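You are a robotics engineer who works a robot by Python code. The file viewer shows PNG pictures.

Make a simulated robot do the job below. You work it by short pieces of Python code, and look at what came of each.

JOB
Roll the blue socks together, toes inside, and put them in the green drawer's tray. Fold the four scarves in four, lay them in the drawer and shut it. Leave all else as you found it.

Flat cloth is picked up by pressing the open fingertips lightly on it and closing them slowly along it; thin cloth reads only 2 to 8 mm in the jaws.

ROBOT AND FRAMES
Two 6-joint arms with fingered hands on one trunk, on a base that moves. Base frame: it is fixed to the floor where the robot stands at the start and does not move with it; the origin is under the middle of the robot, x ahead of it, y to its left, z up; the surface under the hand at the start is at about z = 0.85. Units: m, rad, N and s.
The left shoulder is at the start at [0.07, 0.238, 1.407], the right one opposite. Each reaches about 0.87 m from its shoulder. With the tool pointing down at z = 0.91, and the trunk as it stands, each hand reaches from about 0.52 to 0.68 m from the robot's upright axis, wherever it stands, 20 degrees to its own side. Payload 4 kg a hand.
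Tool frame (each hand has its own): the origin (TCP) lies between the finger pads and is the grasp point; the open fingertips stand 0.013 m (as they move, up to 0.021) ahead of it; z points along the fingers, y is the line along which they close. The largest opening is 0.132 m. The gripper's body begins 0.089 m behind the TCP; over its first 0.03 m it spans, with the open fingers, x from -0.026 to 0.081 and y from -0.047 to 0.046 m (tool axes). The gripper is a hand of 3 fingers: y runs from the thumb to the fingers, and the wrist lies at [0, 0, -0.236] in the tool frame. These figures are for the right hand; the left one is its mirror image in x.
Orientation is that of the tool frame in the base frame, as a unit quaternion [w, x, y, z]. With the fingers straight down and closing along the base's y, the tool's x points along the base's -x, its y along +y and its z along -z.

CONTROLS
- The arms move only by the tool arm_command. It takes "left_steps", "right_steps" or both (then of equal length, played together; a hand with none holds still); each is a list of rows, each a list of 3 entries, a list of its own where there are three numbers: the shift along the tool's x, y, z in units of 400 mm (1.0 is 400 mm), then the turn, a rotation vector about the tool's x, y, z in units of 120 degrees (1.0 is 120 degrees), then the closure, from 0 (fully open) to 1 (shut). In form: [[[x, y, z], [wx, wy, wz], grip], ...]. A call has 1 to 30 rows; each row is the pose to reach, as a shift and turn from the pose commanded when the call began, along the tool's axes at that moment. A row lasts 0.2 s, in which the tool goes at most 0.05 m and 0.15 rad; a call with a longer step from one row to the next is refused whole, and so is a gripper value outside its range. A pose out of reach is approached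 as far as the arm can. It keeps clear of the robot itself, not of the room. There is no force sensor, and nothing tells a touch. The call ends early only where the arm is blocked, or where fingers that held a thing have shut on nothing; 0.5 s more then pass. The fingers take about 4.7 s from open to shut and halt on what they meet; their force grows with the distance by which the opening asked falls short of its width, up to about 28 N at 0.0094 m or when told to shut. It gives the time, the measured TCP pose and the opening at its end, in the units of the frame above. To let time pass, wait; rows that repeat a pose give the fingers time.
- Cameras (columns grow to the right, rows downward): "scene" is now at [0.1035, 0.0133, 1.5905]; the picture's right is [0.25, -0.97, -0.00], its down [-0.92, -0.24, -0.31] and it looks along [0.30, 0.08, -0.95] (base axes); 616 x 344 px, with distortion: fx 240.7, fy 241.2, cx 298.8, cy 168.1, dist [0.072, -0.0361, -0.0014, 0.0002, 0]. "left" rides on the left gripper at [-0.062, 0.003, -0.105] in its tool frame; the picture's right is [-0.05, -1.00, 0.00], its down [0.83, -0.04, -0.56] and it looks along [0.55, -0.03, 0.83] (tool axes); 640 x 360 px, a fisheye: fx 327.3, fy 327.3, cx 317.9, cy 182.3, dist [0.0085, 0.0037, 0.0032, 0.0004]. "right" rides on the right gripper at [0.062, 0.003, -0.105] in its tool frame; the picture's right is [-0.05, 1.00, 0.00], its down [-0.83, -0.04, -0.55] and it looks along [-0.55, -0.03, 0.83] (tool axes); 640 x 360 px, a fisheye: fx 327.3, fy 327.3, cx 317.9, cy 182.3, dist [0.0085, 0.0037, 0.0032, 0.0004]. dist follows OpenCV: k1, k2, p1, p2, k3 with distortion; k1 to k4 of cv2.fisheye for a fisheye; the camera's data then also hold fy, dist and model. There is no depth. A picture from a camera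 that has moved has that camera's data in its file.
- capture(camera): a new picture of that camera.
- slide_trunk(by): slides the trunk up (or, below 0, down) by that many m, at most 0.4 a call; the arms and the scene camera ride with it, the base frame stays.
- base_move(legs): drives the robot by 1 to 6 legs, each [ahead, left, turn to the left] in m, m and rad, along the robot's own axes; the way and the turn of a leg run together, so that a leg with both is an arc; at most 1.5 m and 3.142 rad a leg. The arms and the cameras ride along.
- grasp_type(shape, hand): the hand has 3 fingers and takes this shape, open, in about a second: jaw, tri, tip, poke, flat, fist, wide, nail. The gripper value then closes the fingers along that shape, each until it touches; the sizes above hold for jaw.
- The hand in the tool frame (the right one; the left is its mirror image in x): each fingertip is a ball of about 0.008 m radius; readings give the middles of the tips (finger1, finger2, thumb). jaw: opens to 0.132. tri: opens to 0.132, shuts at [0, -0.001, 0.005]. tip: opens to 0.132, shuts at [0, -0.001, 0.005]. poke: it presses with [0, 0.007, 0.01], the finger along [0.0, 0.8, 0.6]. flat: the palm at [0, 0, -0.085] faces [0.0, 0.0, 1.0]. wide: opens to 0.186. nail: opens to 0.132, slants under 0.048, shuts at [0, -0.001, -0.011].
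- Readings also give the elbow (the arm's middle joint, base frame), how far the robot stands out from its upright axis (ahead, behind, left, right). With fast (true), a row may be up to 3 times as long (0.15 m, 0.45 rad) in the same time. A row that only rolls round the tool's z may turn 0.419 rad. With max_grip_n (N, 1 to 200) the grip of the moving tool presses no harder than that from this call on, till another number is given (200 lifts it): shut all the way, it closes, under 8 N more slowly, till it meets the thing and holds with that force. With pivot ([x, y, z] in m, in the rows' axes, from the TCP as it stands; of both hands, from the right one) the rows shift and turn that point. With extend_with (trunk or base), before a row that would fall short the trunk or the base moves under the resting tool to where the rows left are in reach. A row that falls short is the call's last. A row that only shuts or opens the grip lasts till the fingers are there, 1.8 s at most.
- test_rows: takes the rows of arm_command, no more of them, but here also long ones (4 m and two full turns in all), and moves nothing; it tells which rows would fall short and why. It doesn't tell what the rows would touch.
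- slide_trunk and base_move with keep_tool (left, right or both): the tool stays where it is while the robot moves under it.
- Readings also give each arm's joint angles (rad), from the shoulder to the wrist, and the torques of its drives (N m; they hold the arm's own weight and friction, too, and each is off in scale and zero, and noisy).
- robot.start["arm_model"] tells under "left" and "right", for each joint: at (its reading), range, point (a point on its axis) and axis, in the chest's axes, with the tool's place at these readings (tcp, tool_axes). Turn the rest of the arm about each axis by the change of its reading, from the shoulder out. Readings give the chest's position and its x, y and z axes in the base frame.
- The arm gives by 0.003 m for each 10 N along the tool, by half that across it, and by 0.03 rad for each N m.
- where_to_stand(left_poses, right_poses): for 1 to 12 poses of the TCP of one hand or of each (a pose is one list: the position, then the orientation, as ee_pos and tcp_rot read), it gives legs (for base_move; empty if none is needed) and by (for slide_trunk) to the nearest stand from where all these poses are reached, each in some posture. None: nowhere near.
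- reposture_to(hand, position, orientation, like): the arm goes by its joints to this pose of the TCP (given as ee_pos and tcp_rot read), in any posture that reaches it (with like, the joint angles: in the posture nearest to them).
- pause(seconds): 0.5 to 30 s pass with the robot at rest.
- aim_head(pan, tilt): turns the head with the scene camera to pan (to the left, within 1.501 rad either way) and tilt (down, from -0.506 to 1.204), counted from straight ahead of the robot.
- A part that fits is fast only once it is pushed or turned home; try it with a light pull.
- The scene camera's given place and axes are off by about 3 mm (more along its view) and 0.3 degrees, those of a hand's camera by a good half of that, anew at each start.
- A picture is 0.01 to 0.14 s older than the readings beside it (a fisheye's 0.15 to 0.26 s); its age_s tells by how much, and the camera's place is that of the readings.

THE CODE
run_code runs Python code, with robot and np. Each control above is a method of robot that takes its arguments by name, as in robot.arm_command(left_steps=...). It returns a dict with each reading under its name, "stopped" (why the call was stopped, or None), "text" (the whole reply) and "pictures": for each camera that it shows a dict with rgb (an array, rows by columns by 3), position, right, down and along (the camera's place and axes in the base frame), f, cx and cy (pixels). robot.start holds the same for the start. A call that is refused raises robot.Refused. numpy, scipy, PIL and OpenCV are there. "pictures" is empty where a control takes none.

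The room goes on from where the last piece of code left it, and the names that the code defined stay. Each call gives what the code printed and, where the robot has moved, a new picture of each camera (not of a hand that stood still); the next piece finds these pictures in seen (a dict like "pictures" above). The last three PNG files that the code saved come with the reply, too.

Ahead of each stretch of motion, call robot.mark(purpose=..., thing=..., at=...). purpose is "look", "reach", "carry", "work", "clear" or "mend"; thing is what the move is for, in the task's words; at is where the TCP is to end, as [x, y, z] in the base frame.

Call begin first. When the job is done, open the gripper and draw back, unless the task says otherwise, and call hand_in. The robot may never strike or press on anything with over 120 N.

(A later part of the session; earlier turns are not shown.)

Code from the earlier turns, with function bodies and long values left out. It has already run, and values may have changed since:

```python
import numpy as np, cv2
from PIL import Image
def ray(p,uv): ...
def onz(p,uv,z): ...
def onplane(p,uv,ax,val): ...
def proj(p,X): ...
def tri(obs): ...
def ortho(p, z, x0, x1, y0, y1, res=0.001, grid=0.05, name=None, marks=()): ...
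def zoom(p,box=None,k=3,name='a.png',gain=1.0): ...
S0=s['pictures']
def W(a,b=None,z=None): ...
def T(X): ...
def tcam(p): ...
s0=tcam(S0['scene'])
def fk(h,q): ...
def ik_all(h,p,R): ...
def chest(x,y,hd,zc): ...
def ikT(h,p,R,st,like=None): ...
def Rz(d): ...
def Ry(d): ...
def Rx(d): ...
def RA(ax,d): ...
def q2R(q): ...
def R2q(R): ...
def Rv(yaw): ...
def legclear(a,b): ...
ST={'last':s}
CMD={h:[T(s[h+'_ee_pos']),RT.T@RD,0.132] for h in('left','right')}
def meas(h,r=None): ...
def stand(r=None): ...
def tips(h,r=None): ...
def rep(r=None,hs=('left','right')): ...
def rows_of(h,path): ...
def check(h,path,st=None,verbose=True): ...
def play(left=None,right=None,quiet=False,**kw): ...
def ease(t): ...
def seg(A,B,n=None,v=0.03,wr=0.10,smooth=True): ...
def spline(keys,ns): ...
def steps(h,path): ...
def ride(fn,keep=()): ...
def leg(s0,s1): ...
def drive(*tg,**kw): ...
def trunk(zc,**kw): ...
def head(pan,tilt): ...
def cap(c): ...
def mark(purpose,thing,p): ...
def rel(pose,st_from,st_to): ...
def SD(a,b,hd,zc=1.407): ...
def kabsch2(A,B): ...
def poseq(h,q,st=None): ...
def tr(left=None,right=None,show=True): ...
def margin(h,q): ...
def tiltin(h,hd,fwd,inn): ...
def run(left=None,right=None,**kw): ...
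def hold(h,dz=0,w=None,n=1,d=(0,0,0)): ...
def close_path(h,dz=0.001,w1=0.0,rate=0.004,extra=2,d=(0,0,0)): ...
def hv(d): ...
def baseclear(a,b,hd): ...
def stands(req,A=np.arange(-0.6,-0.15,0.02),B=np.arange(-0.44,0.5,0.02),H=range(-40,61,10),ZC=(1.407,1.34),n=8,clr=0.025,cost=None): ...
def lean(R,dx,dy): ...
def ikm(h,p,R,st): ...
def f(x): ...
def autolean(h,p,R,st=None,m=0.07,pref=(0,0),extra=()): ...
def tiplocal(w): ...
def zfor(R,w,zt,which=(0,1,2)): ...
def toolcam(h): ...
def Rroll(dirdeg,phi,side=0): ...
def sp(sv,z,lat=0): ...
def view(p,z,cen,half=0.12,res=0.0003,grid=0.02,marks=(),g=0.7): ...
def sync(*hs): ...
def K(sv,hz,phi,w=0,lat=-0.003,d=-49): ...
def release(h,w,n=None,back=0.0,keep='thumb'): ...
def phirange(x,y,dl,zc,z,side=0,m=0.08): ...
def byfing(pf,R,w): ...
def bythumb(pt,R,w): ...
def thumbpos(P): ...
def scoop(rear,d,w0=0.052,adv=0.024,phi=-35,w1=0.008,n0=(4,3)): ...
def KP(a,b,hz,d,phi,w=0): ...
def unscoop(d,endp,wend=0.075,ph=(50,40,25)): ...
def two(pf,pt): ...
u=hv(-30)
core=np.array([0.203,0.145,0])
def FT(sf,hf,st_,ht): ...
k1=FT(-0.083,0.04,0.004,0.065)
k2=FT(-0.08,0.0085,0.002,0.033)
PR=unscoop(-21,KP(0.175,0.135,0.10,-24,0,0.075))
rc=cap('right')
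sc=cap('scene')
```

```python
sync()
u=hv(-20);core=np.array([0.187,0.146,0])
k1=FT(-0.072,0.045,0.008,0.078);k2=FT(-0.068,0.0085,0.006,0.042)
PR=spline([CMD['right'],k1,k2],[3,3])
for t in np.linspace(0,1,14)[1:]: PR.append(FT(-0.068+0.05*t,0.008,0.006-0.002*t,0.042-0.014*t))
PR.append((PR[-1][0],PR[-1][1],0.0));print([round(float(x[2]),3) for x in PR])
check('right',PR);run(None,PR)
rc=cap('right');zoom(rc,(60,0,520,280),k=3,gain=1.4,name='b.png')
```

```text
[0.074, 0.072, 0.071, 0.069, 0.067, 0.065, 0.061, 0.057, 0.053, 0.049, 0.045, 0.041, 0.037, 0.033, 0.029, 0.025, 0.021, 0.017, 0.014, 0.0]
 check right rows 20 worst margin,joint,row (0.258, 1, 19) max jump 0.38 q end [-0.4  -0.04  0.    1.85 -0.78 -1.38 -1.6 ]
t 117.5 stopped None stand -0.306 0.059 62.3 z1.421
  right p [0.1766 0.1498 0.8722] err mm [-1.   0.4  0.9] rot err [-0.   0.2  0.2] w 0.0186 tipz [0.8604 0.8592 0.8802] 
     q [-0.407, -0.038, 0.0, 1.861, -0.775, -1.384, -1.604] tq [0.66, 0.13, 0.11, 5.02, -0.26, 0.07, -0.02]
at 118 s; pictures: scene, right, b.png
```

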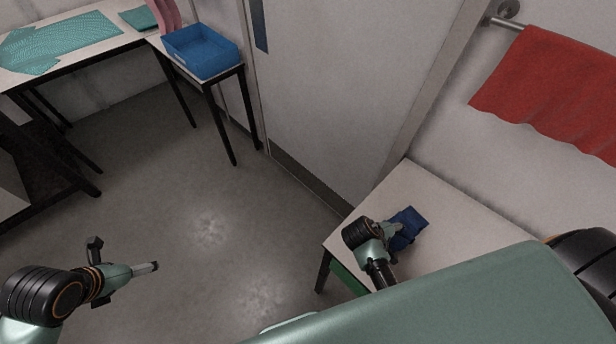

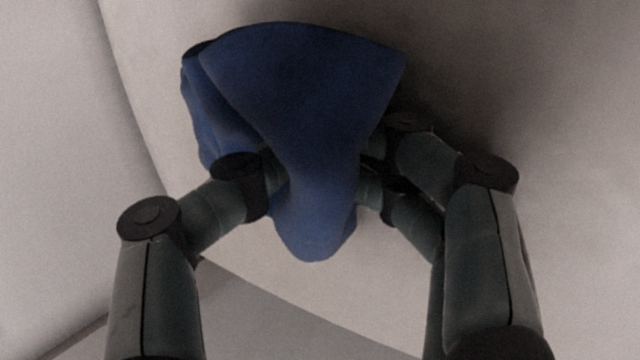

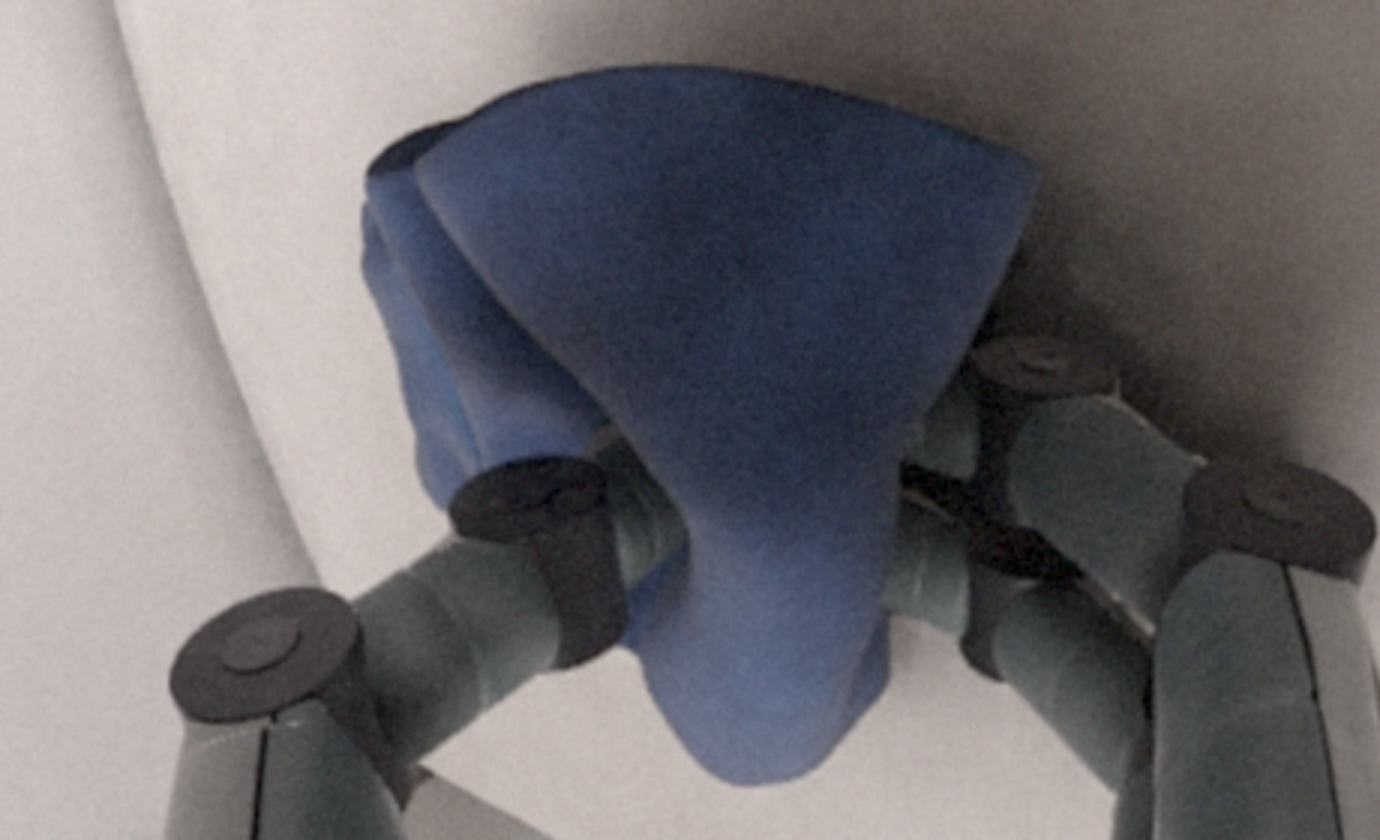

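```python
PR=spline([CMD['right'],KP(0.175,0.151,0.046,-18,-20),KP(0.128,0.16,0.064,-15,0),KP(0.15,0.154,0.07,-15,20),KP(0.183,0.146,0.06,-15,42),KP(0.21,0.139,0.036,-16,58)],[4,5,3,4,3])
check('right',PR);run(None,PR)
rc=cap('right');sc=cap('scene')
zoom(rc,(60,0,520,280),k=3,gain=1.4)
zoom(sc,(350,180,470,270),k=9,gain=1.4,name='b.png')
```

```text
check right rows 19 worst margin,joint,row (0.142, 5, 18) max jump 0.35 q end [ 0.22  0.69  0.    0.61  1.42 -1.87 -2.49]
t 122.6 stopped None stand -0.304 0.059 62.3 z1.421
  right p [0.2097 0.14   0.8856] err mm [-0.3  1.  -0.4] rot err [-0.   0.5  0.4] w 0.0153 tipz [0.8956 0.896  0.8728] 
     q [0.208, 0.686, 0.0, 0.623, 1.426, -1.871, -2.492] tq [6.69, 11.04, 0.28, 3.09, 0.51, -0.49, 0.04]
at 123 s; pictures: scene, right, a.png, b.png
```

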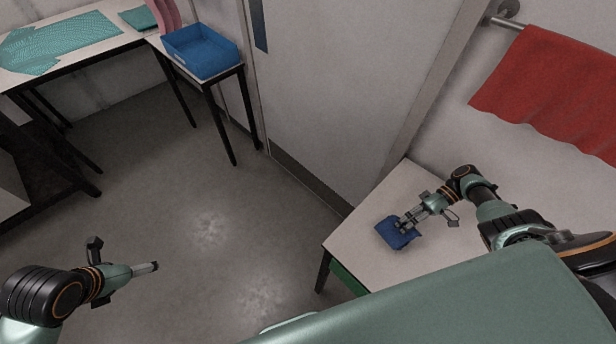

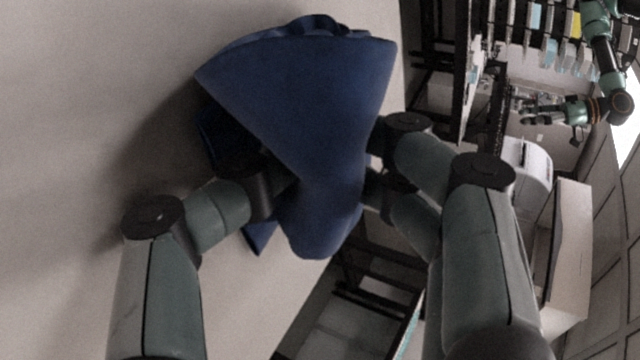

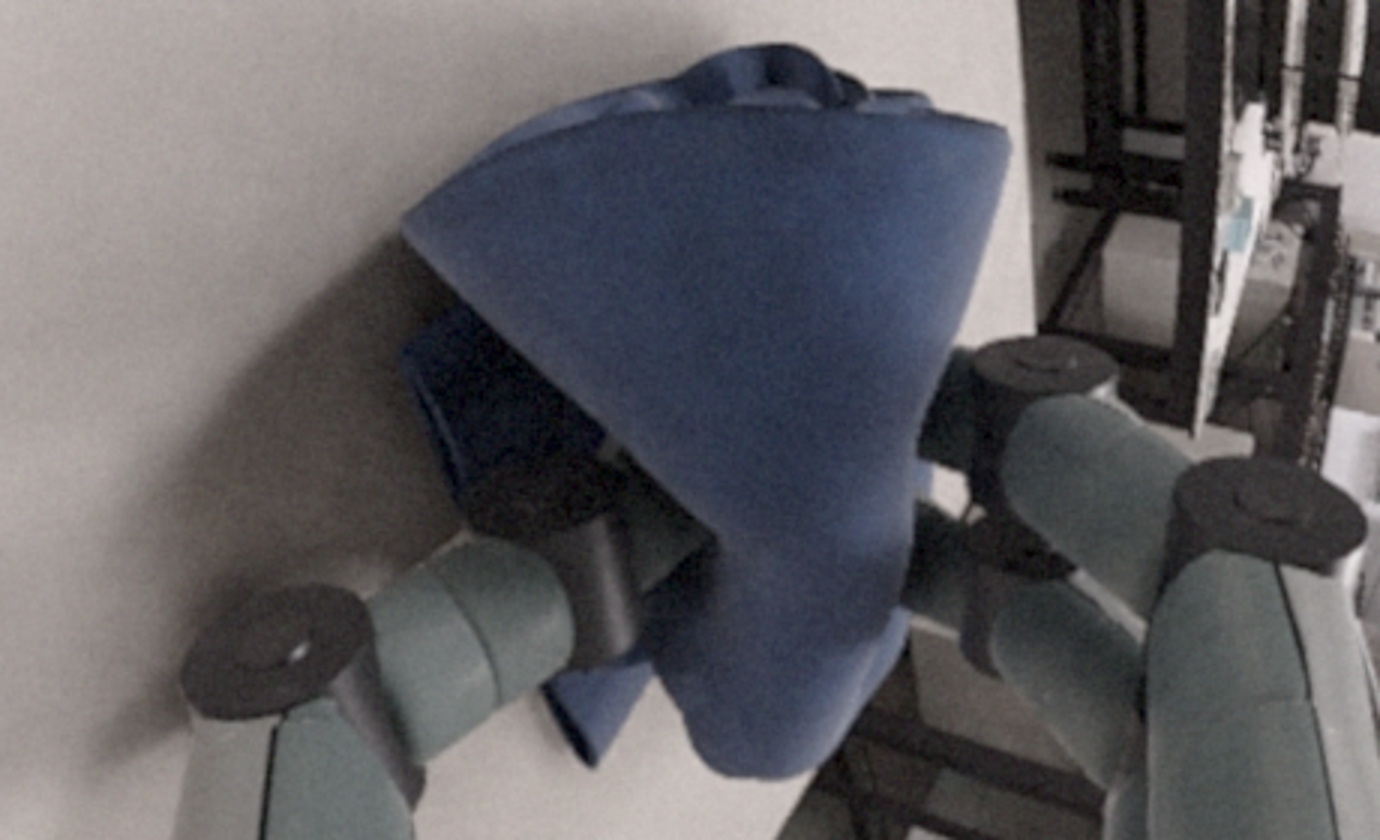

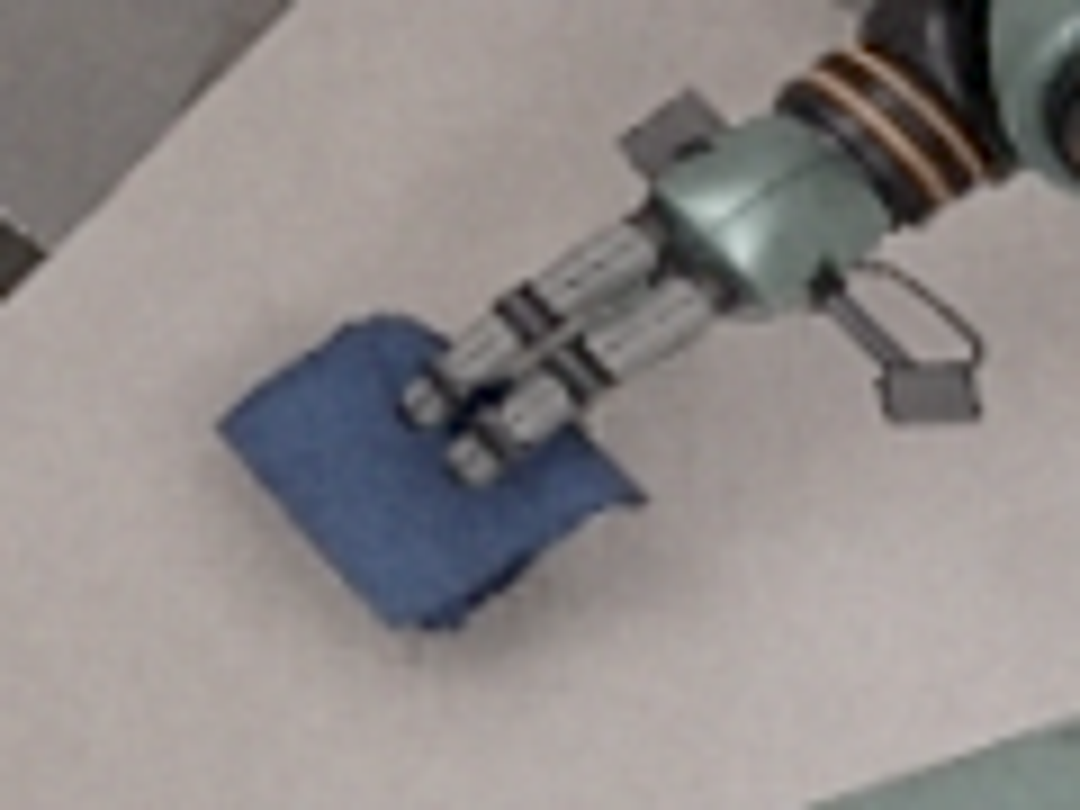

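```python
def unscoop(d,endp,ph=(52,44,25),out=0.03):
    t0_=thumbpos((CMD['right'][0],CMD['right'][1],ST['last']['right_width']));u=hv(d)
    keys=[CMD['right'],bythumb(t0_+0.004*u-[0,0,.004],Rroll(d,ph[0]),0.025),bythumb(t0_+out*u-[0,0,.002],Rroll(d,ph[1]),0.045),bythumb(t0_+(out+0.016)*u+[0,0,.035],Rroll(d,ph[2]),0.06),endp]
    return spline(keys,[5,4,3,4])
PR=unscoop(-18,KP(0.19,0.13,0.11,-24,0,0.08),ph=(52,41,25),out=0.032)
mark('clear','the rolled socks',PR[-1][0])
check('right',PR);run(None,PR)
rc=cap('right');sc=cap('scene')
Image.fromarray(np.hstack([view(c_,0.87,(0.2,0.13),half=0.14,res=0.00035) for c_ in(rc,sc)])).save('a.png')
lc=cap('left');zoom(lc,(540,160,640,360),k=5,gain=1.3,name='b.png')
```

```text
check right rows 16 worst margin,joint,row (0.17, 5, 0) max jump 0.24 q end [-0.62  1.26  0.    2.14  0.98 -1.21 -1.05]
t 126.8 stopped None stand -0.305 0.058 62.3 z1.421
  right p [0.1892 0.1308 0.9594] err mm [-0.8  0.8 -0.6] rot err [-0.1  0.1  0.5] w 0.0778 tipz [0.955  0.9538 0.9544] 
     q [-0.625, 1.265, 0.0, 2.145, 0.977, -1.204, -1.058] tq [3.12, 9.07, 0.21, 2.89, 0.18, 0.06, -0.04]
at 127 s; pictures: scene, right, a.png, b.png
```

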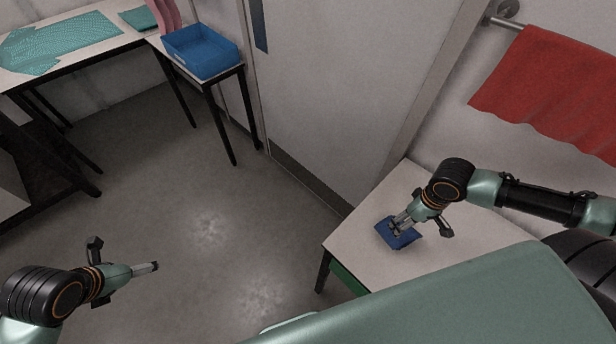

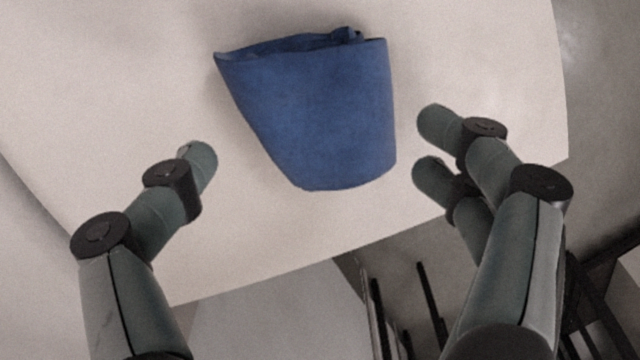

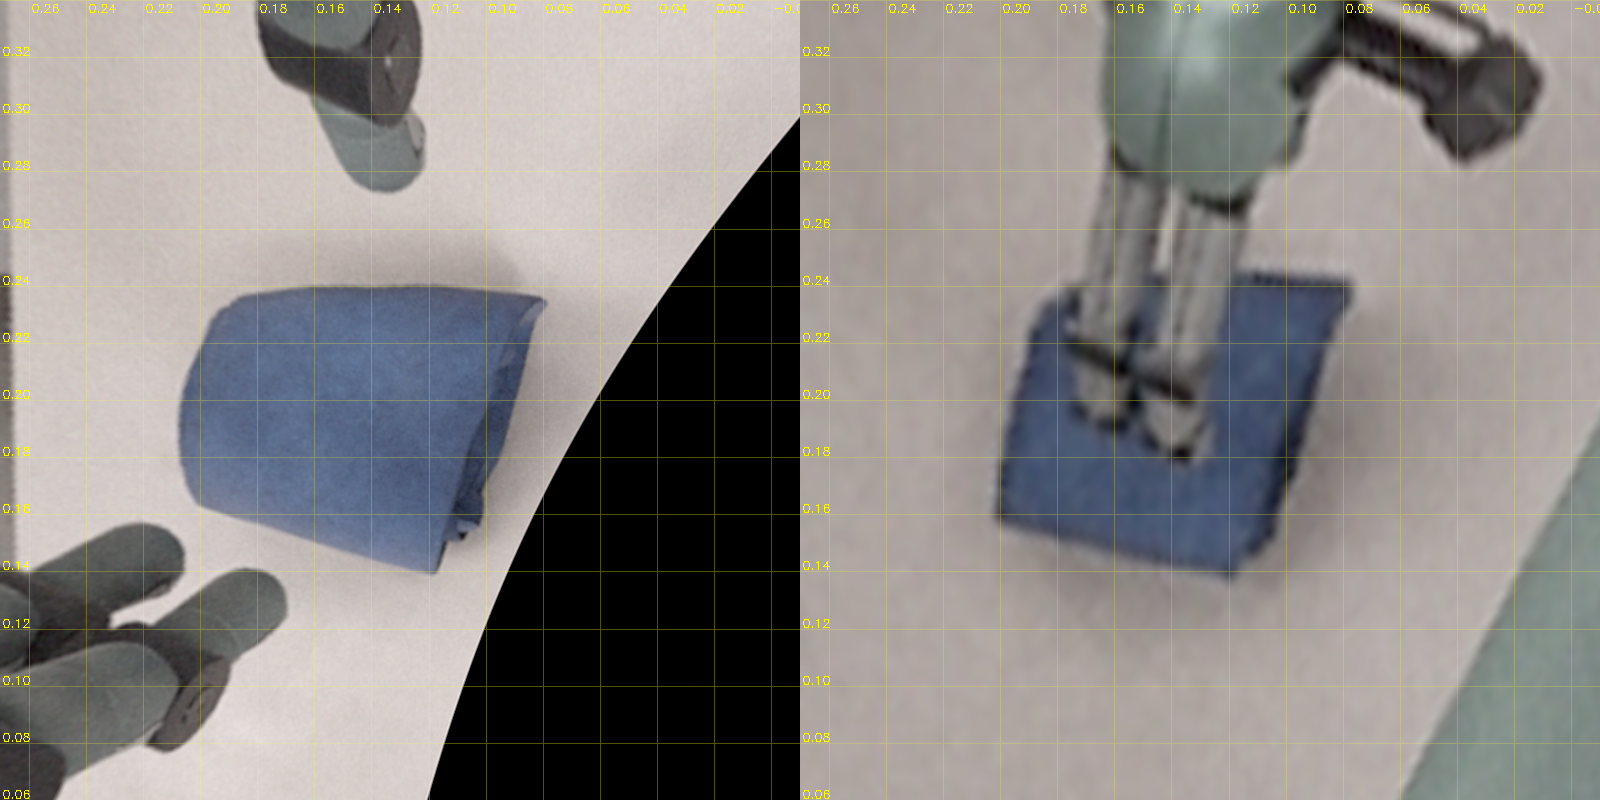

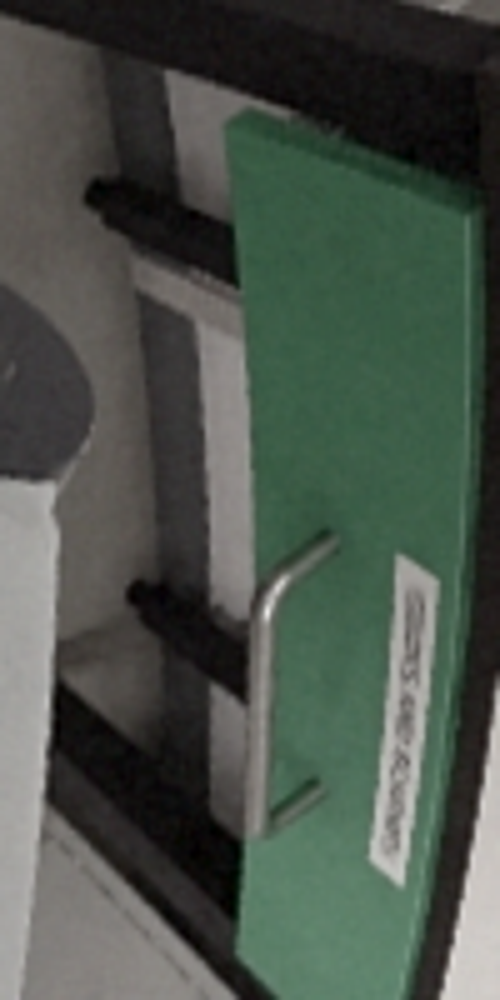

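```python
print(tri([(lc,(592.0,280.6)),(s0,(295.4,182.3))]))
print(tri([(lc,(591.2,325.2)),(s0,(332.7,190.3))]))
print(tri([(lc,(606.2,267.6)),(s0,(296.8,172.6))]))
print(tri([(lc,(603.6,317.6)),(s0,(335.7,180.4))]))
print('panel',onplane(lc,[[585.2,185],[634,202],[587,351]],0,0.0))
c,Rc=chest(*stand())
for z in(0.25,0.3): print(z,((onz(lc,[[368,258],[432,258],[369,291],[385,163],[334,230],[370,301]],z)-c)@Rc)[:,:2].round(3).tolist())
zoom(lc,(300,130,500,360),k=4,gain=1.6,name='b.png')
sync()
R=Rroll(-10,0);pc=np.array([0.194,0.149,0.8645])
PR=spline([CMD['right'],(pc+[0,0,.05],R,0.104),(pc,R,0.106)],[5,3])
PR+=[(pc,R,w) for w in np.linspace(0.106,0.034,16)[1:]]+[(pc,R,0.034)]
check('right',PR)
mark('reach','the rolled socks',pc)
run(None,PR)
rc=cap('right');zoom(rc,(60,0,560,280),k=3,gain=1.4)
```

```text
(array([-0.0406,  0.0699,  0.7624]), [array([ 0.5, -0.5]), array([0.1, 0.4])])
(array([-0.0398, -0.063 ,  0.7604]), [array([-0.8,  0.7]), array([-0.1, -0.6])])
(array([-0.0014,  0.0734,  0.7606]), [array([-0.5,  0.4]), array([-0.1, -0.3])])
(array([-0.0023, -0.068 ,  0.7608]), [array([-0.8,  0.6]), array([-0.1, -0.6])])
panel [[ 0.      0.2383  0.7139]
 [ 0.      0.2413  0.8305]
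 [ 0.     -0.2342  0.7128]]
0.25 [[-0.062, 0.106], [-0.062, -0.105], [-0.183, 0.088], [0.233, 0.086], [0.027, 0.217], [-0.222, 0.08]]
0.3 [[-0.037, 0.117], [-0.037, -0.082], [-0.151, 0.1], [0.242, 0.098], [0.047, 0.222], [-0.188, 0.093]]
 check right rows 24 worst margin,joint,row (0.4, 3, 0) max jump 0.10 q end [-0.37  0.66  0.    1.84  0.61 -1.42 -1.72]
t 134.3 stopped None stand -0.304 0.059 62.3 z1.421
  right p [0.1934 0.1489 0.8642] err mm [-0.6 -0.1 -0.3] rot err [ 0.2  0.3 -0.1] w 0.0293 tipz [0.8602 0.8595 0.861 ] 
     q [-0.387, 0.667, 0.0, 1.85, 0.625, -1.407, -1.707] tq [2.51, 7.41, 0.22, 4.98, 0.06, 0.02, 0.0]
at 134 s; pictures: scene, right, b.png, a.png
```

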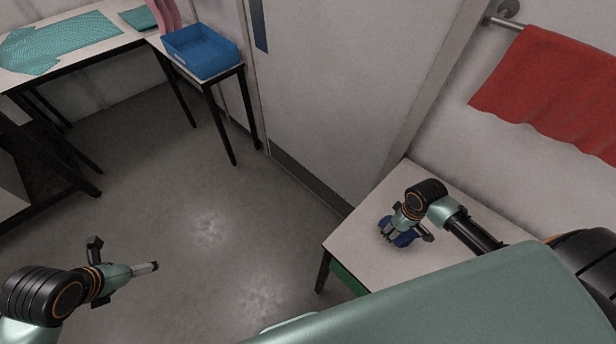

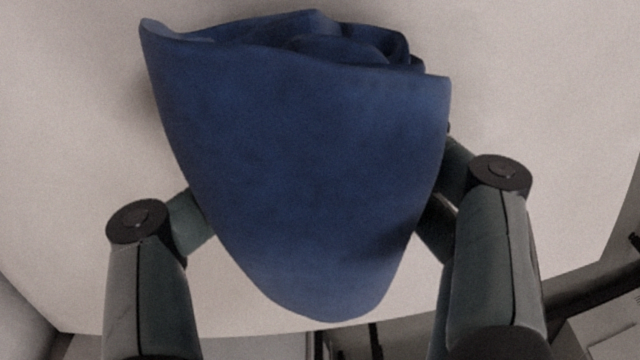

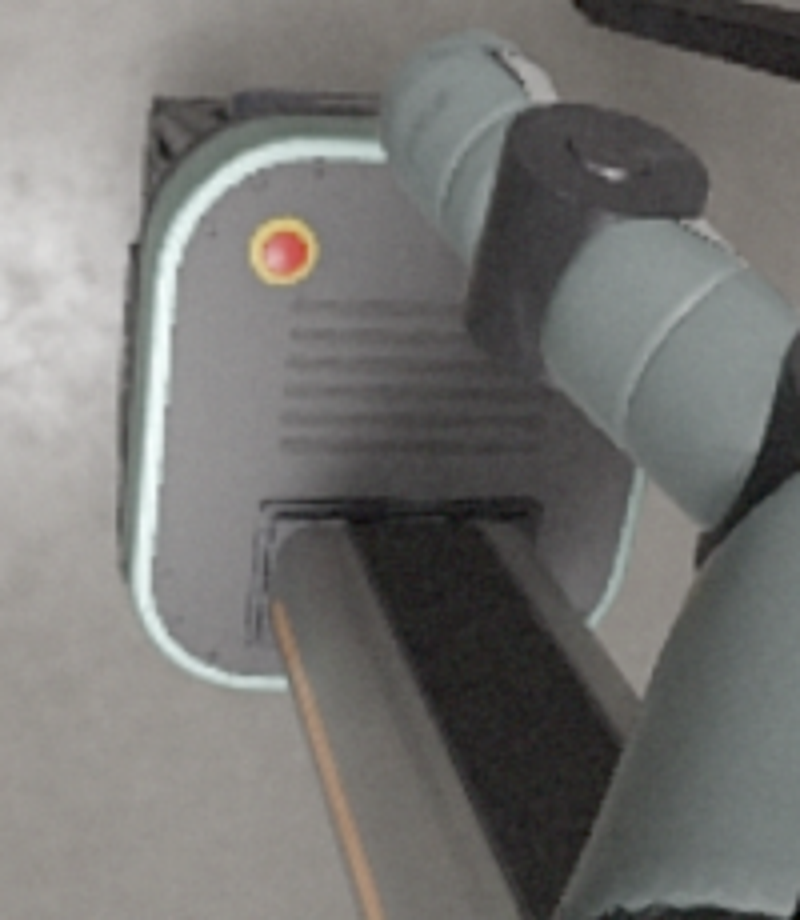

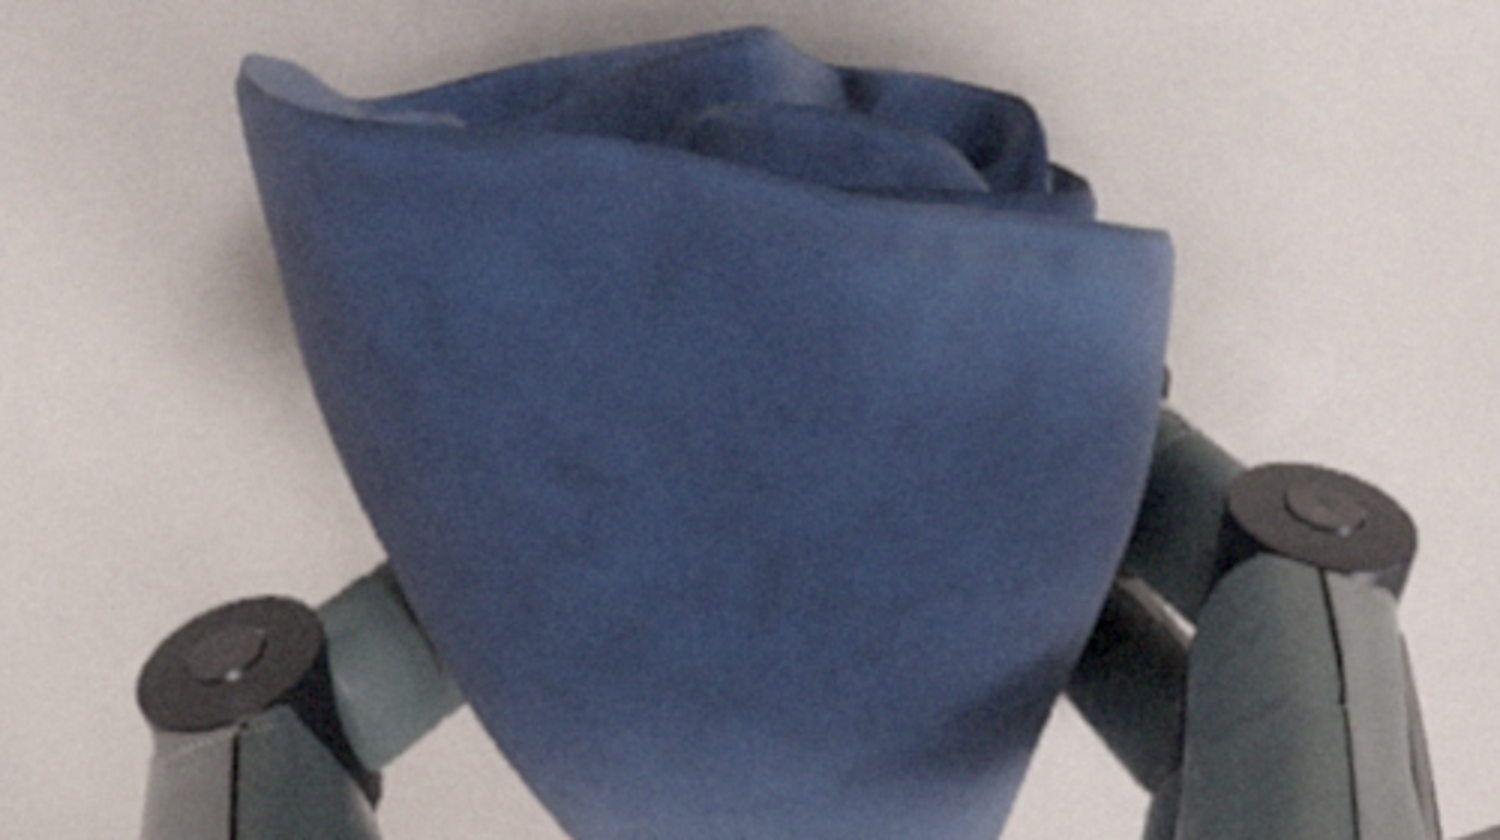

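```python
print('wheel corner',((onz(lc,[[338,155]],0.08)-c)@Rc),((onz(lc,[[338,155]],0.0)-c)@Rc))
def frame(zdir,ydir):
    z=np.array(zdir,float);z/=np.linalg.norm(z);y=np.array(ydir,float);y-=z*(y@z);y/=np.linalg.norm(y)
    return np.stack([np.cross(y,z),y,z],1)
hp=np.array([-0.040,0.003,0.761])
st1=SD(-0.60,-0.21,0,1.421);st=stand()
for yd in([0,0,1],[0,0,-1]):
    RH=frame([1,0,-0.85],yd);print(yd,ikT('left',hp,RH,st1),ikT('left',hp-[0.3,0,0],RH,st1)[1:])
RH=frame([1,0,-0.85],[0,0,1])
gl=rel((hp-0.11*RH[:,2],RH,0.04),st1,st)
cr,Rcr=chest(*st)
gr=(cr+Rcr@np.array([0.43,-0.27,0])*[1,1,0]+[0,0,0.965-cr[2]],Rv(62.3+90),0.032)
PL=seg(CMD['left'],gl,n=17)
PR=spline([CMD['right'],(CMD['right'][0]+[0,0,.06],CMD['right'][1],0.032),gr],[5,12])
check('left',PL);check('right',PR);print(gl[0],gr[0],steps('left',PL))
```

```text
wheel corner [[ 0.2227  0.2047 -1.3405]] [[ 0.2107  0.1973 -1.4205]]
[0, 0, 1] (array([ 0.0847, -0.0464,  0.    ,  0.933 , -0.213 , -0.1564,  0.1778]), np.float64(0.24320182241820457), 1) (np.float64(0.20446473795731268), 1)
[0, 0, -1] (array([ 0.0847, -0.0464,  0.    ,  0.933 , -0.2132, -0.1562, -2.9635]), np.float64(0.03846625650271118), 6) (np.float64(-0.08348975380298462), 6)
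 check left rows 17 worst margin,joint,row (0.12, 3, 0) max jump 0.16 q end [-0.3  -0.07  0.    1.57 -0.07 -0.41 -0.  ]
 check right rows 17 worst margin,joint,row (0.04, 5, 16) max jump 0.09 q end [ 0.1   0.13  0.    1.87  0.14 -1.97 -1.53]
[-0.2712  0.5797  0.8317] [0.1362 0.3166 0.965 ] (np.float64(0.0174), np.float64(0.121))
at 134 s; pictures: none, as the robot has not moved
```

```python
RH=frame([1,0,-1.2],[0,0,1])
gl=rel((hp-0.10*RH[:,2],RH,0.04),st1,st)
gr=(gr[0]+0.02*hv(62),lean(gr[1],3,6),0.032)
PL=seg(CMD['left'],gl,n=17)
PR=spline([CMD['right'],(CMD['right'][0]+[0,0,.06],CMD['right'][1],0.032),gr],[5,12])
check('left',PL);check('right',PR)
def arcpath(s0_,s1_,n=10):
    l=leg(s0_,s1_);out=[];x,y,h=s0_[:3]
    for i in range(n*20):
        d=Rz(np.degrees(h+l[2]/n/40))[:2,:2]@np.array(l[:2])/n/20;x+=d[0];y+=d[1];h+=l[2]/n/20
        if i%20==19: out.append((x,y,h,s0_[3]))
    return out
print([np.round(rel(gl,st,q)[0][:2],2).tolist() for q in arcpath(st,st1)],[round(baseclear(q[0],q[1],np.degrees(q[2])),2) for q in arcpath(st,st1)])
mark('carry','the rolled socks',(-0.15,-0.48,0.965))
run(PL,PR)
```

```text
check left rows 17 worst margin,joint,row (0.124, 3, 0) max jump 0.16 q end [-0.19 -0.07  0.    1.59 -0.07 -0.71 -0.  ]
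 check right rows 17 worst margin,joint,row (0.159, 5, 16) max jump 0.10 q end [ 0.07  0.13  0.    1.9   0.14 -1.85 -1.53]
[[-0.22, 0.55], [-0.18, 0.5], [-0.15, 0.44], [-0.12, 0.38], [-0.1, 0.32], [-0.09, 0.26], [-0.08, 0.19], [-0.08, 0.13], [-0.09, 0.07], [-0.1, 0.0]] [np.float64(0.13), np.float64(0.17), np.float64(0.15), np.float64(0.14), np.float64(0.15), np.float64(0.17), np.float64(0.21), np.float64(0.26), np.float64(0.31), np.float64(0.34)]
t 138.3 stopped None stand -0.304 0.060 62.3 z1.421
  left p [-0.2619  0.5977  0.8369] err mm [ 0.1  0.5 -0.4] rot err [ 0.1 -0.1 -0.1] w 0.0406 tipz [0.8509 0.8513 0.8154] 
     q [-0.201, -0.072, 0.0, 1.602, -0.066, -0.703, -0.003] tq [3.44, -0.28, 0.54, 7.47, -0.1, 0.59, 0.02]
  right p [0.1466 0.3345 0.9653] err mm [1.  0.3 0.3] rot err [-0.2  0.2 -0.2] w 0.0312 tipz [0.9585 0.9619 0.9616] 
     q [0.07, 0.14, 0.0, 1.902, 0.152, -1.855, -1.52] tq [7.81, 2.04, 0.34, 6.45, 0.14, 0.21, 0.01]
at 139 s; pictures: scene, right, left
```

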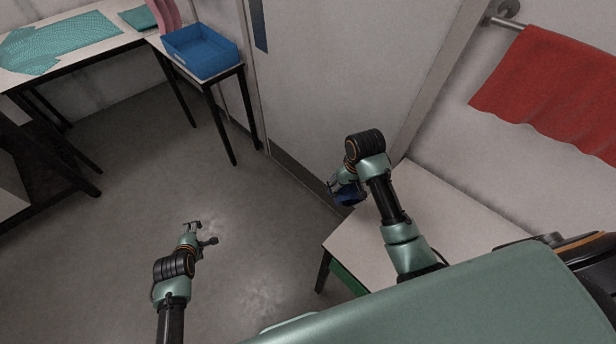

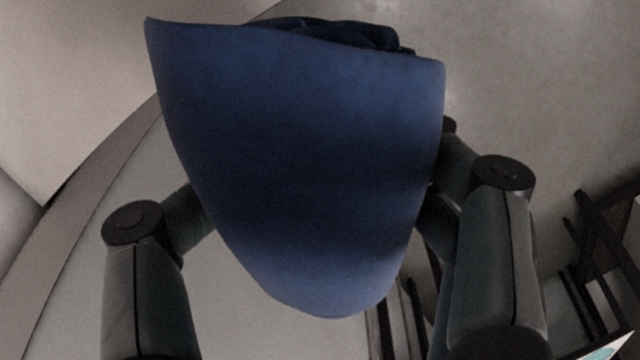

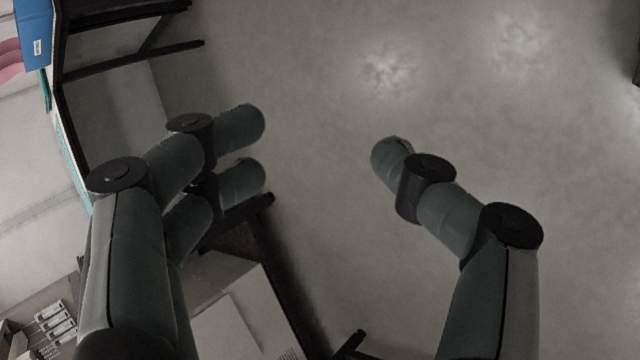

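```python
ft=onz(tcam(S0['left']),[[287,322],[8,201]],0.0);print(ft)
assert ft[0,0]<-1.1
drive((-0.60,-0.21,0))
head(0.0,0.95)
sc=cap('scene');lc=cap('left');zoom(sc,(150,130,480,344),k=4,gain=1.3)
print(proj(lc,[hp,hp+[0,.066,0],hp-[0,.066,0]]),proj(sc,[hp,hp+[0,.066,0],hp-[0,.066,0]]))
```

```text
[[-1.4822  0.3664  0.    ]
 [-0.6536  1.8988  0.    ]]
t 144.4 stopped None stand -0.600 -0.210 0.3 z1.421
  left p [-0.1057  0.0064  0.8371] err mm [ 0.5  0.2 -0.4] rot err [-0.  -0.1 -0.1] w 0.0406 tipz [0.8511 0.8514 0.8156] 
     q [-0.199, -0.072, 0.0, 1.602, -0.068, -0.705, -0.003] tq [3.31, -0.73, 0.55, 7.44, -0.03, 0.65, 0.01]
  right p [-0.1461 -0.4782  0.9649] err mm [ 0.7 -0.8  0.3] rot err [ 0.1  0.3 -0.2] w 0.0312 tipz [0.9581 0.9615 0.9612] 
     q [0.068, 0.141, 0.0, 1.902, 0.152, -1.854, -1.52] tq [8.6, 1.27, 0.13, 6.06, 0.02, 0.19, -0.05]
[[316.5052  79.5908]
 [311.4972 166.9141]
 [322.8677 -23.5458]] [[245.8561 204.796 ]
 [229.0057 204.772 ]
 [262.6201 204.8373]]
at 146 s; pictures: scene, right, left, a.png
```

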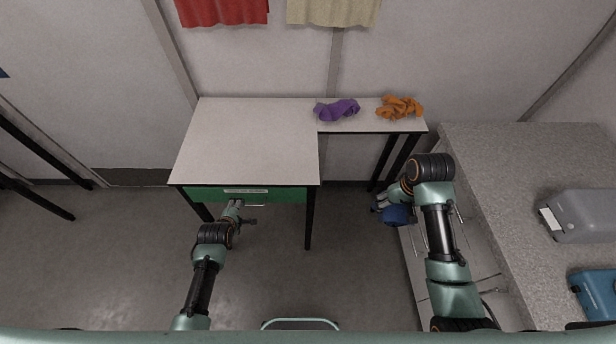

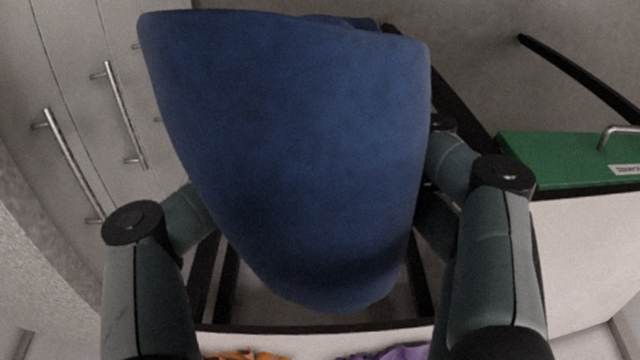

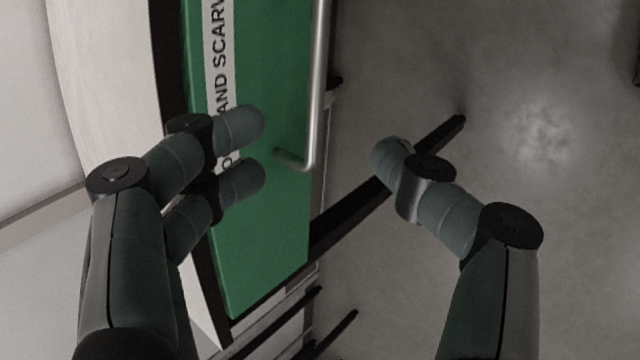

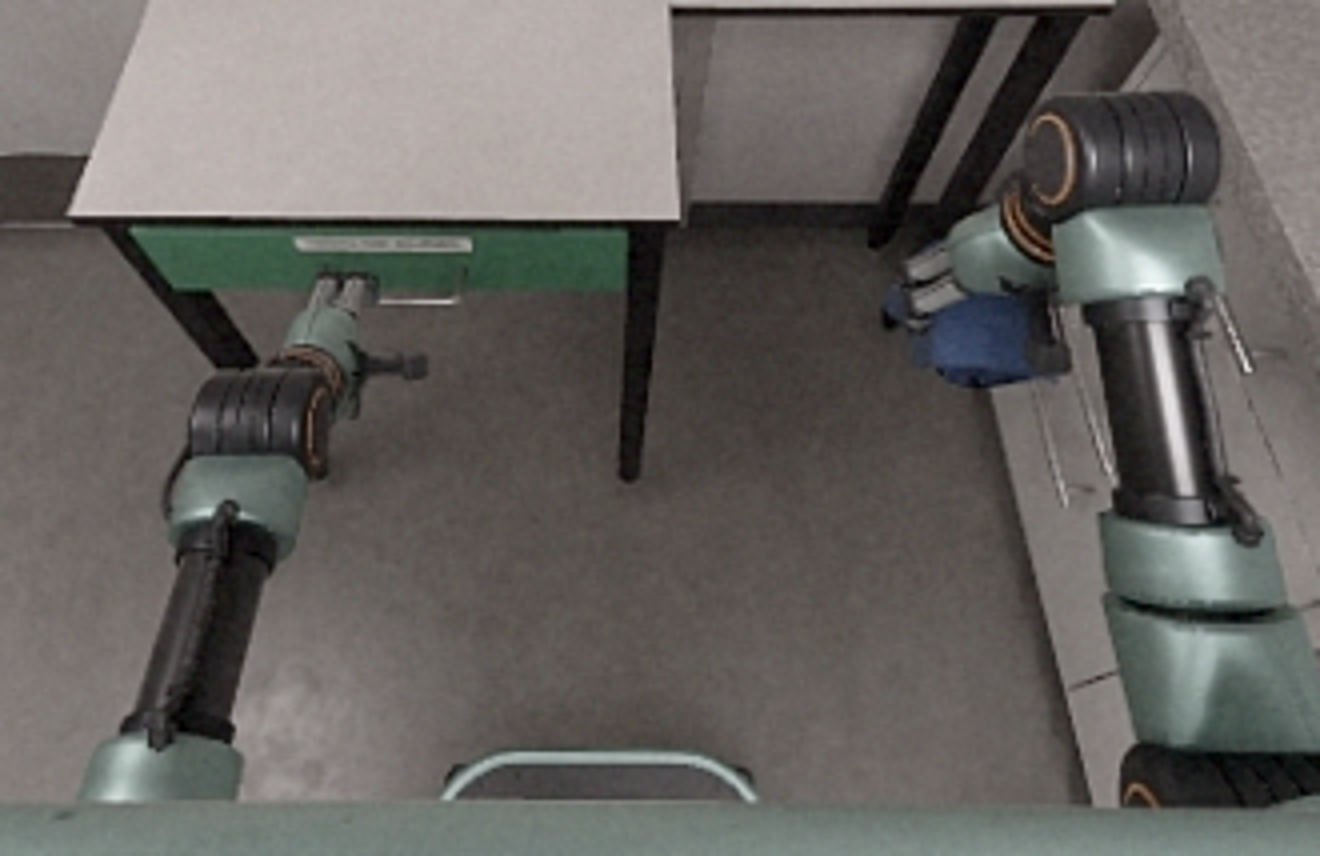

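```python
sync('left')
pg=hp+0.009*RH[:,2]
PL=spline([CMD['left'],(pg-0.03*RH[:,2],RH,0.036),(pg,RH,0.03)],[3,2])+[(pg,RH,w) for w in(0.024,0.018,0.012,0.006,0,0,0)]
check('left',PL);mark('reach',"the green drawer's handle",pg)
run(PL,None,max_grip_n=200)
print(ST['last']['left_fingertips'])
PL=seg(CMD['left'],(pg-[0.2,0,0],RH,0),n=12)
check('left',PL);mark('work','the green drawer (open)',PL[-1][0])
run(PL,None)
sc=cap('scene');zoom(sc,(150,130,400,300),k=5,gain=1.3)
```

```text
check left rows 12 worst margin,joint,row (0.204, 1, 0) max jump 0.15 q end [ 0.16 -0.05  0.    0.92 -0.11 -0.39  0.07]
t 150.0 stopped None stand -0.597 -0.209 0.3 z1.420
  left p [-0.034   0.0031  0.7501] err mm [ 0.3  0.1 -4. ] rot err [-0.   0.1 -0.1] w 0.0036 tipz [0.751  0.7505 0.7469] 
     q [0.152, -0.051, 0.0, 0.927, -0.101, -0.384, 0.061] tq [10.92, -0.66, 0.47, 13.42, -0.27, 2.57, 0.03]
[[-0.0122, 0.0041, 0.0022], [0.0125, 0.003, 0.0019], [0.0005, -0.004, 0.0008]]
 check left rows 12 worst margin,joint,row (0.192, 1, 11) max jump 0.07 q end [-0.46 -0.07  0.    1.5  -0.08 -0.35  0.  ]
t 152.9 stopped None stand -0.599 -0.209 0.3 z1.420
  left p [-0.2311  0.0031  0.7506] err mm [ 3.1  0.1 -3.5] rot err [-0.1 -0.2 -0.1] w 0.0022 tipz [0.751  0.7503 0.7474] 
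     q [-0.445, -0.068, 0.0, 1.48, -0.068, -0.335, -0.003] tq [1.13, -0.16, 0.44, 12.73, 0.02, 2.55, 0.01]
at 153 s; pictures: scene, left, a.png
```

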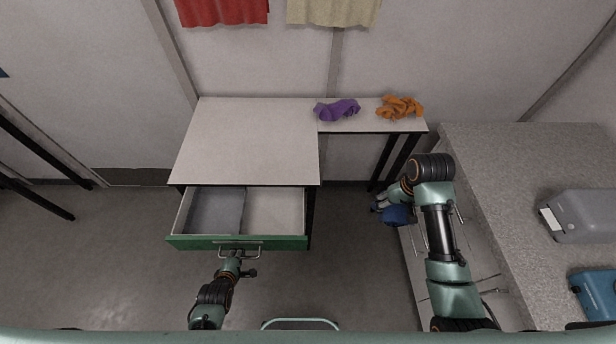

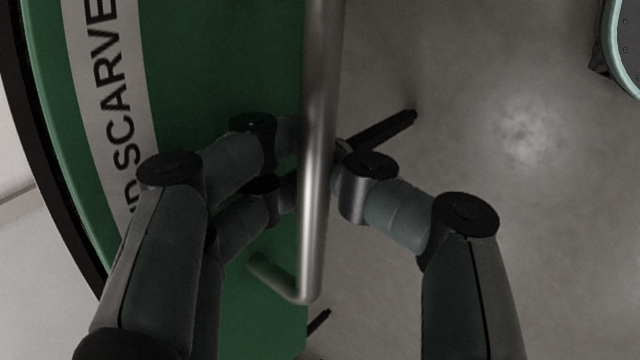

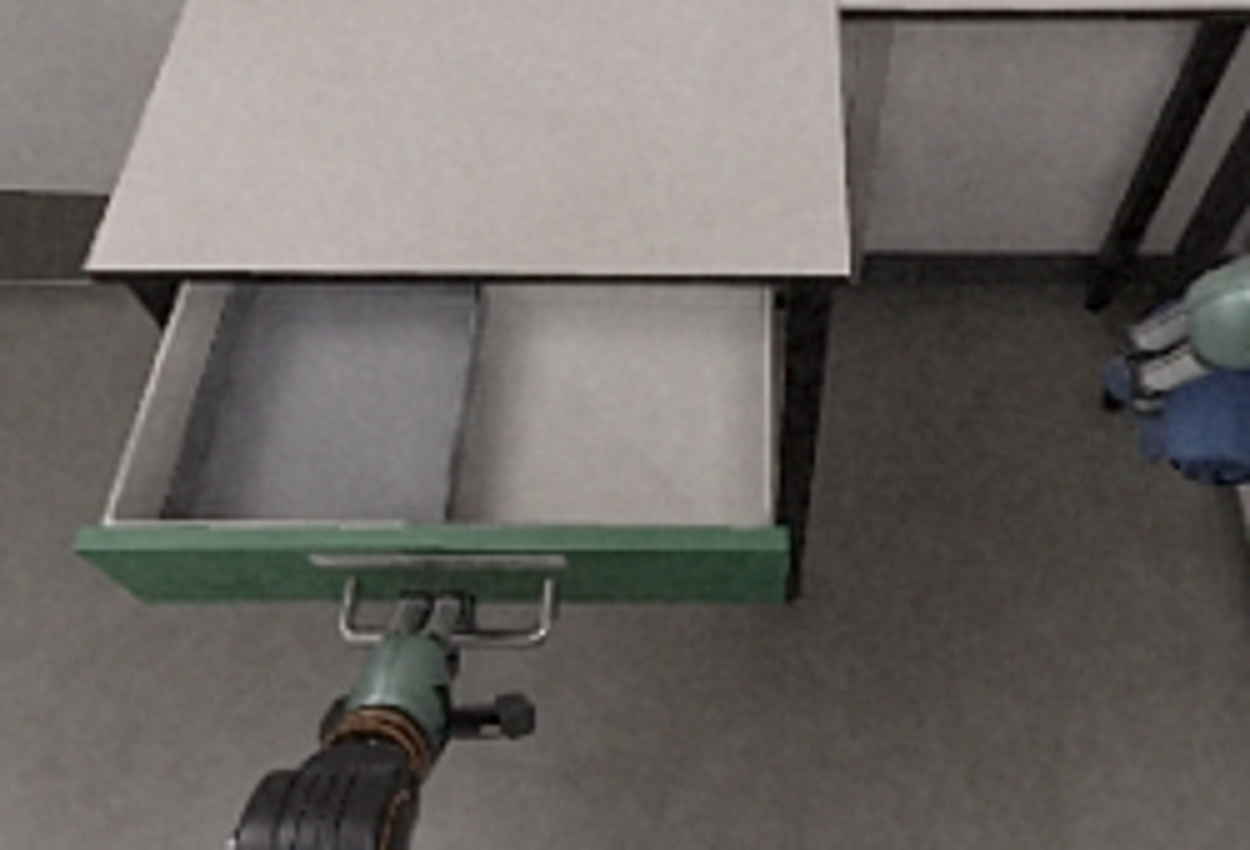

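```python
ims=[cap('scene') for _ in range(6)]
def avg(c,n=6):
    ims=[cap(c) for _ in range(n)];p=dict(ims[0]);p['rgb']=np.mean([i['rgb'].astype(float) for i in ims],0).round().astype(np.uint8);return p
sc=avg('scene');print(np.abs(ims[0]['rgb'].astype(float)-ims[1]['rgb']).mean())
zoom(sc,(160,175,320,255),k=10,gain=1.1)
def zp(pts,box,k): return (np.array(pts,float)+0.5)/k+np.array(box[:2])-0.5
B=(150,130)
print('wall tops',onz(sc,zp([[183,283],[107,522],[768,290],[775,525]],B,5),0.815))
print('front top',onz(sc,zp([[77,545],[790,550],[85,527],[790,530]],B,5),0.83))
for z in(0.72,0.73,0.76): print(z,onz(sc,zp([[165,518],[235,290],[447,520],[480,290],[600,305]],B,5),z)[:,:2].round(3).tolist())
```

```text
2.365525583912212
wall tops [[ 0.012   0.2289  0.815 ]
 [-0.1761  0.2267  0.815 ]
 [ 0.0079 -0.2224  0.815 ]
 [-0.1783 -0.2264  0.815 ]]
front top [[-0.1969  0.233   0.83  ]
 [-0.2006 -0.2359  0.83  ]
 [-0.1849  0.2319  0.83  ]
 [-0.1871 -0.2361  0.83  ]]
0.72 [[-0.138, 0.236], [0.062, 0.235], [-0.141, 0.023], [0.063, 0.026], [0.049, -0.079]]
0.73 [[-0.142, 0.231], [0.056, 0.23], [-0.144, 0.02], [0.057, 0.023], [0.043, -0.081]]
0.76 [[-0.153, 0.216], [0.039, 0.215], [-0.155, 0.012], [0.039, 0.015], [0.026, -0.085]]
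at 153 s; pictures: a.png
```

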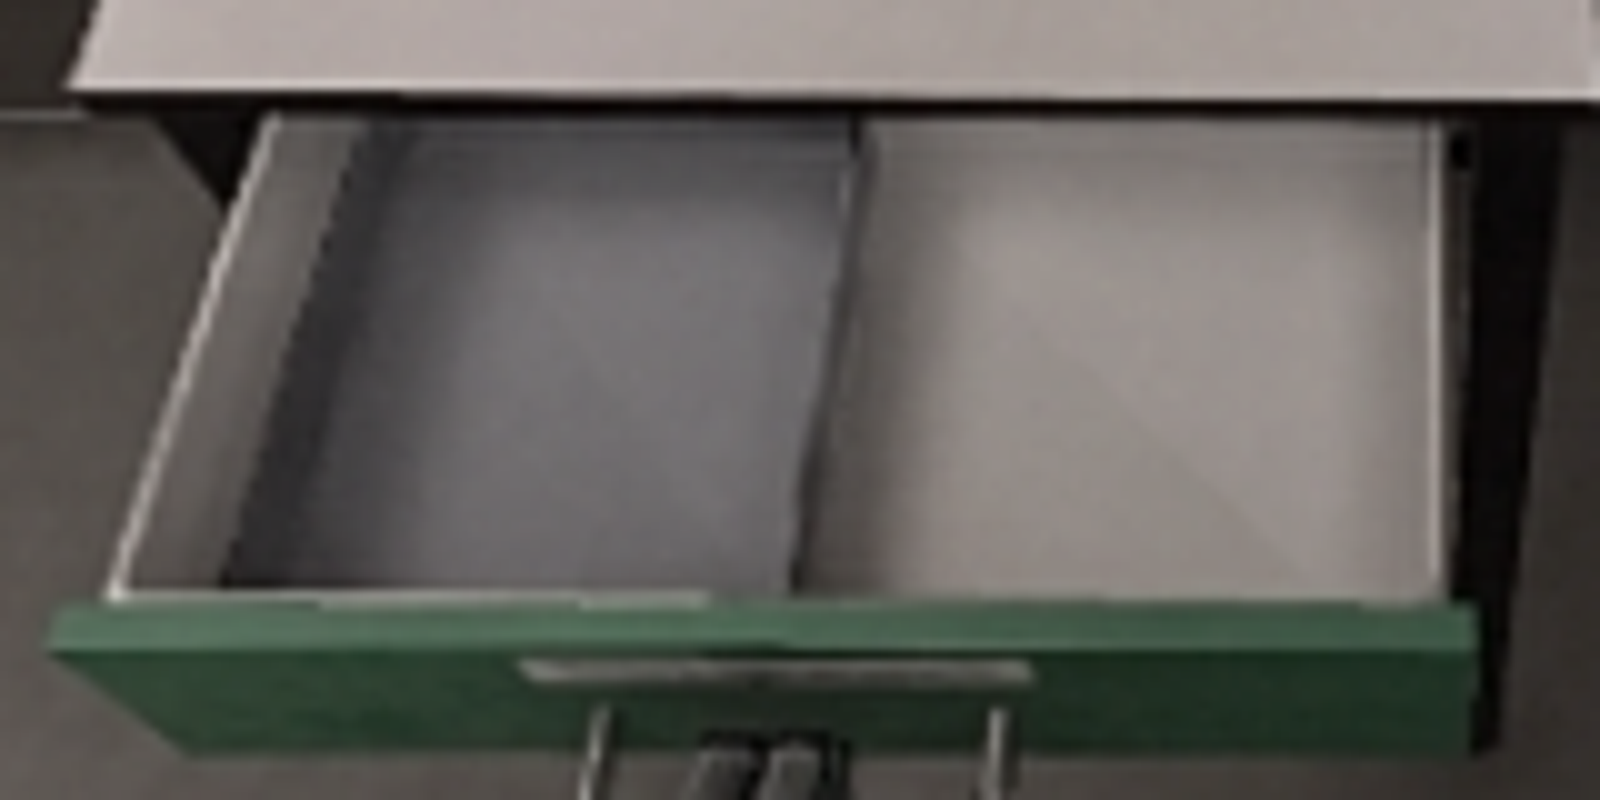

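```python
rc=avg('right');zoom(rc,(420,0,640,260),k=4,gain=1.6)
zoom(sc,(170,180,320,205),k=10,gain=0.8,name='b.png')
g=sc['rgb'].astype(float).mean(2)
for v in range(183,204): print(v,onz(sc,[[275,v]],0.725)[0,0].round(3),g[v,262:290].mean().round(1),g[v,210:235].mean().round(1))
```

```text
183 0.084 157.8 173.9
184 0.079 146.0 83.8
185 0.074 11.7 6.1
186 0.069 29.5 20.4
187 0.064 97.1 61.5
188 0.059 111.6 60.0
189 0.054 112.4 68.2
190 0.049 111.3 71.1
191 0.044 112.9 72.9
192 0.039 115.8 75.0
193 0.034 118.6 76.7
194 0.029 121.0 80.1
195 0.025 124.3 87.1
196 0.02 128.1 92.3
197 0.015 131.2 96.5
198 0.01 134.6 99.9
199 0.006 136.9 103.7
200 0.001 138.6 105.6
201 -0.004 139.5 106.6
202 -0.008 140.3 107.5
203 -0.013 141.2 108.4
at 153 s; pictures: a.png, b.png
```

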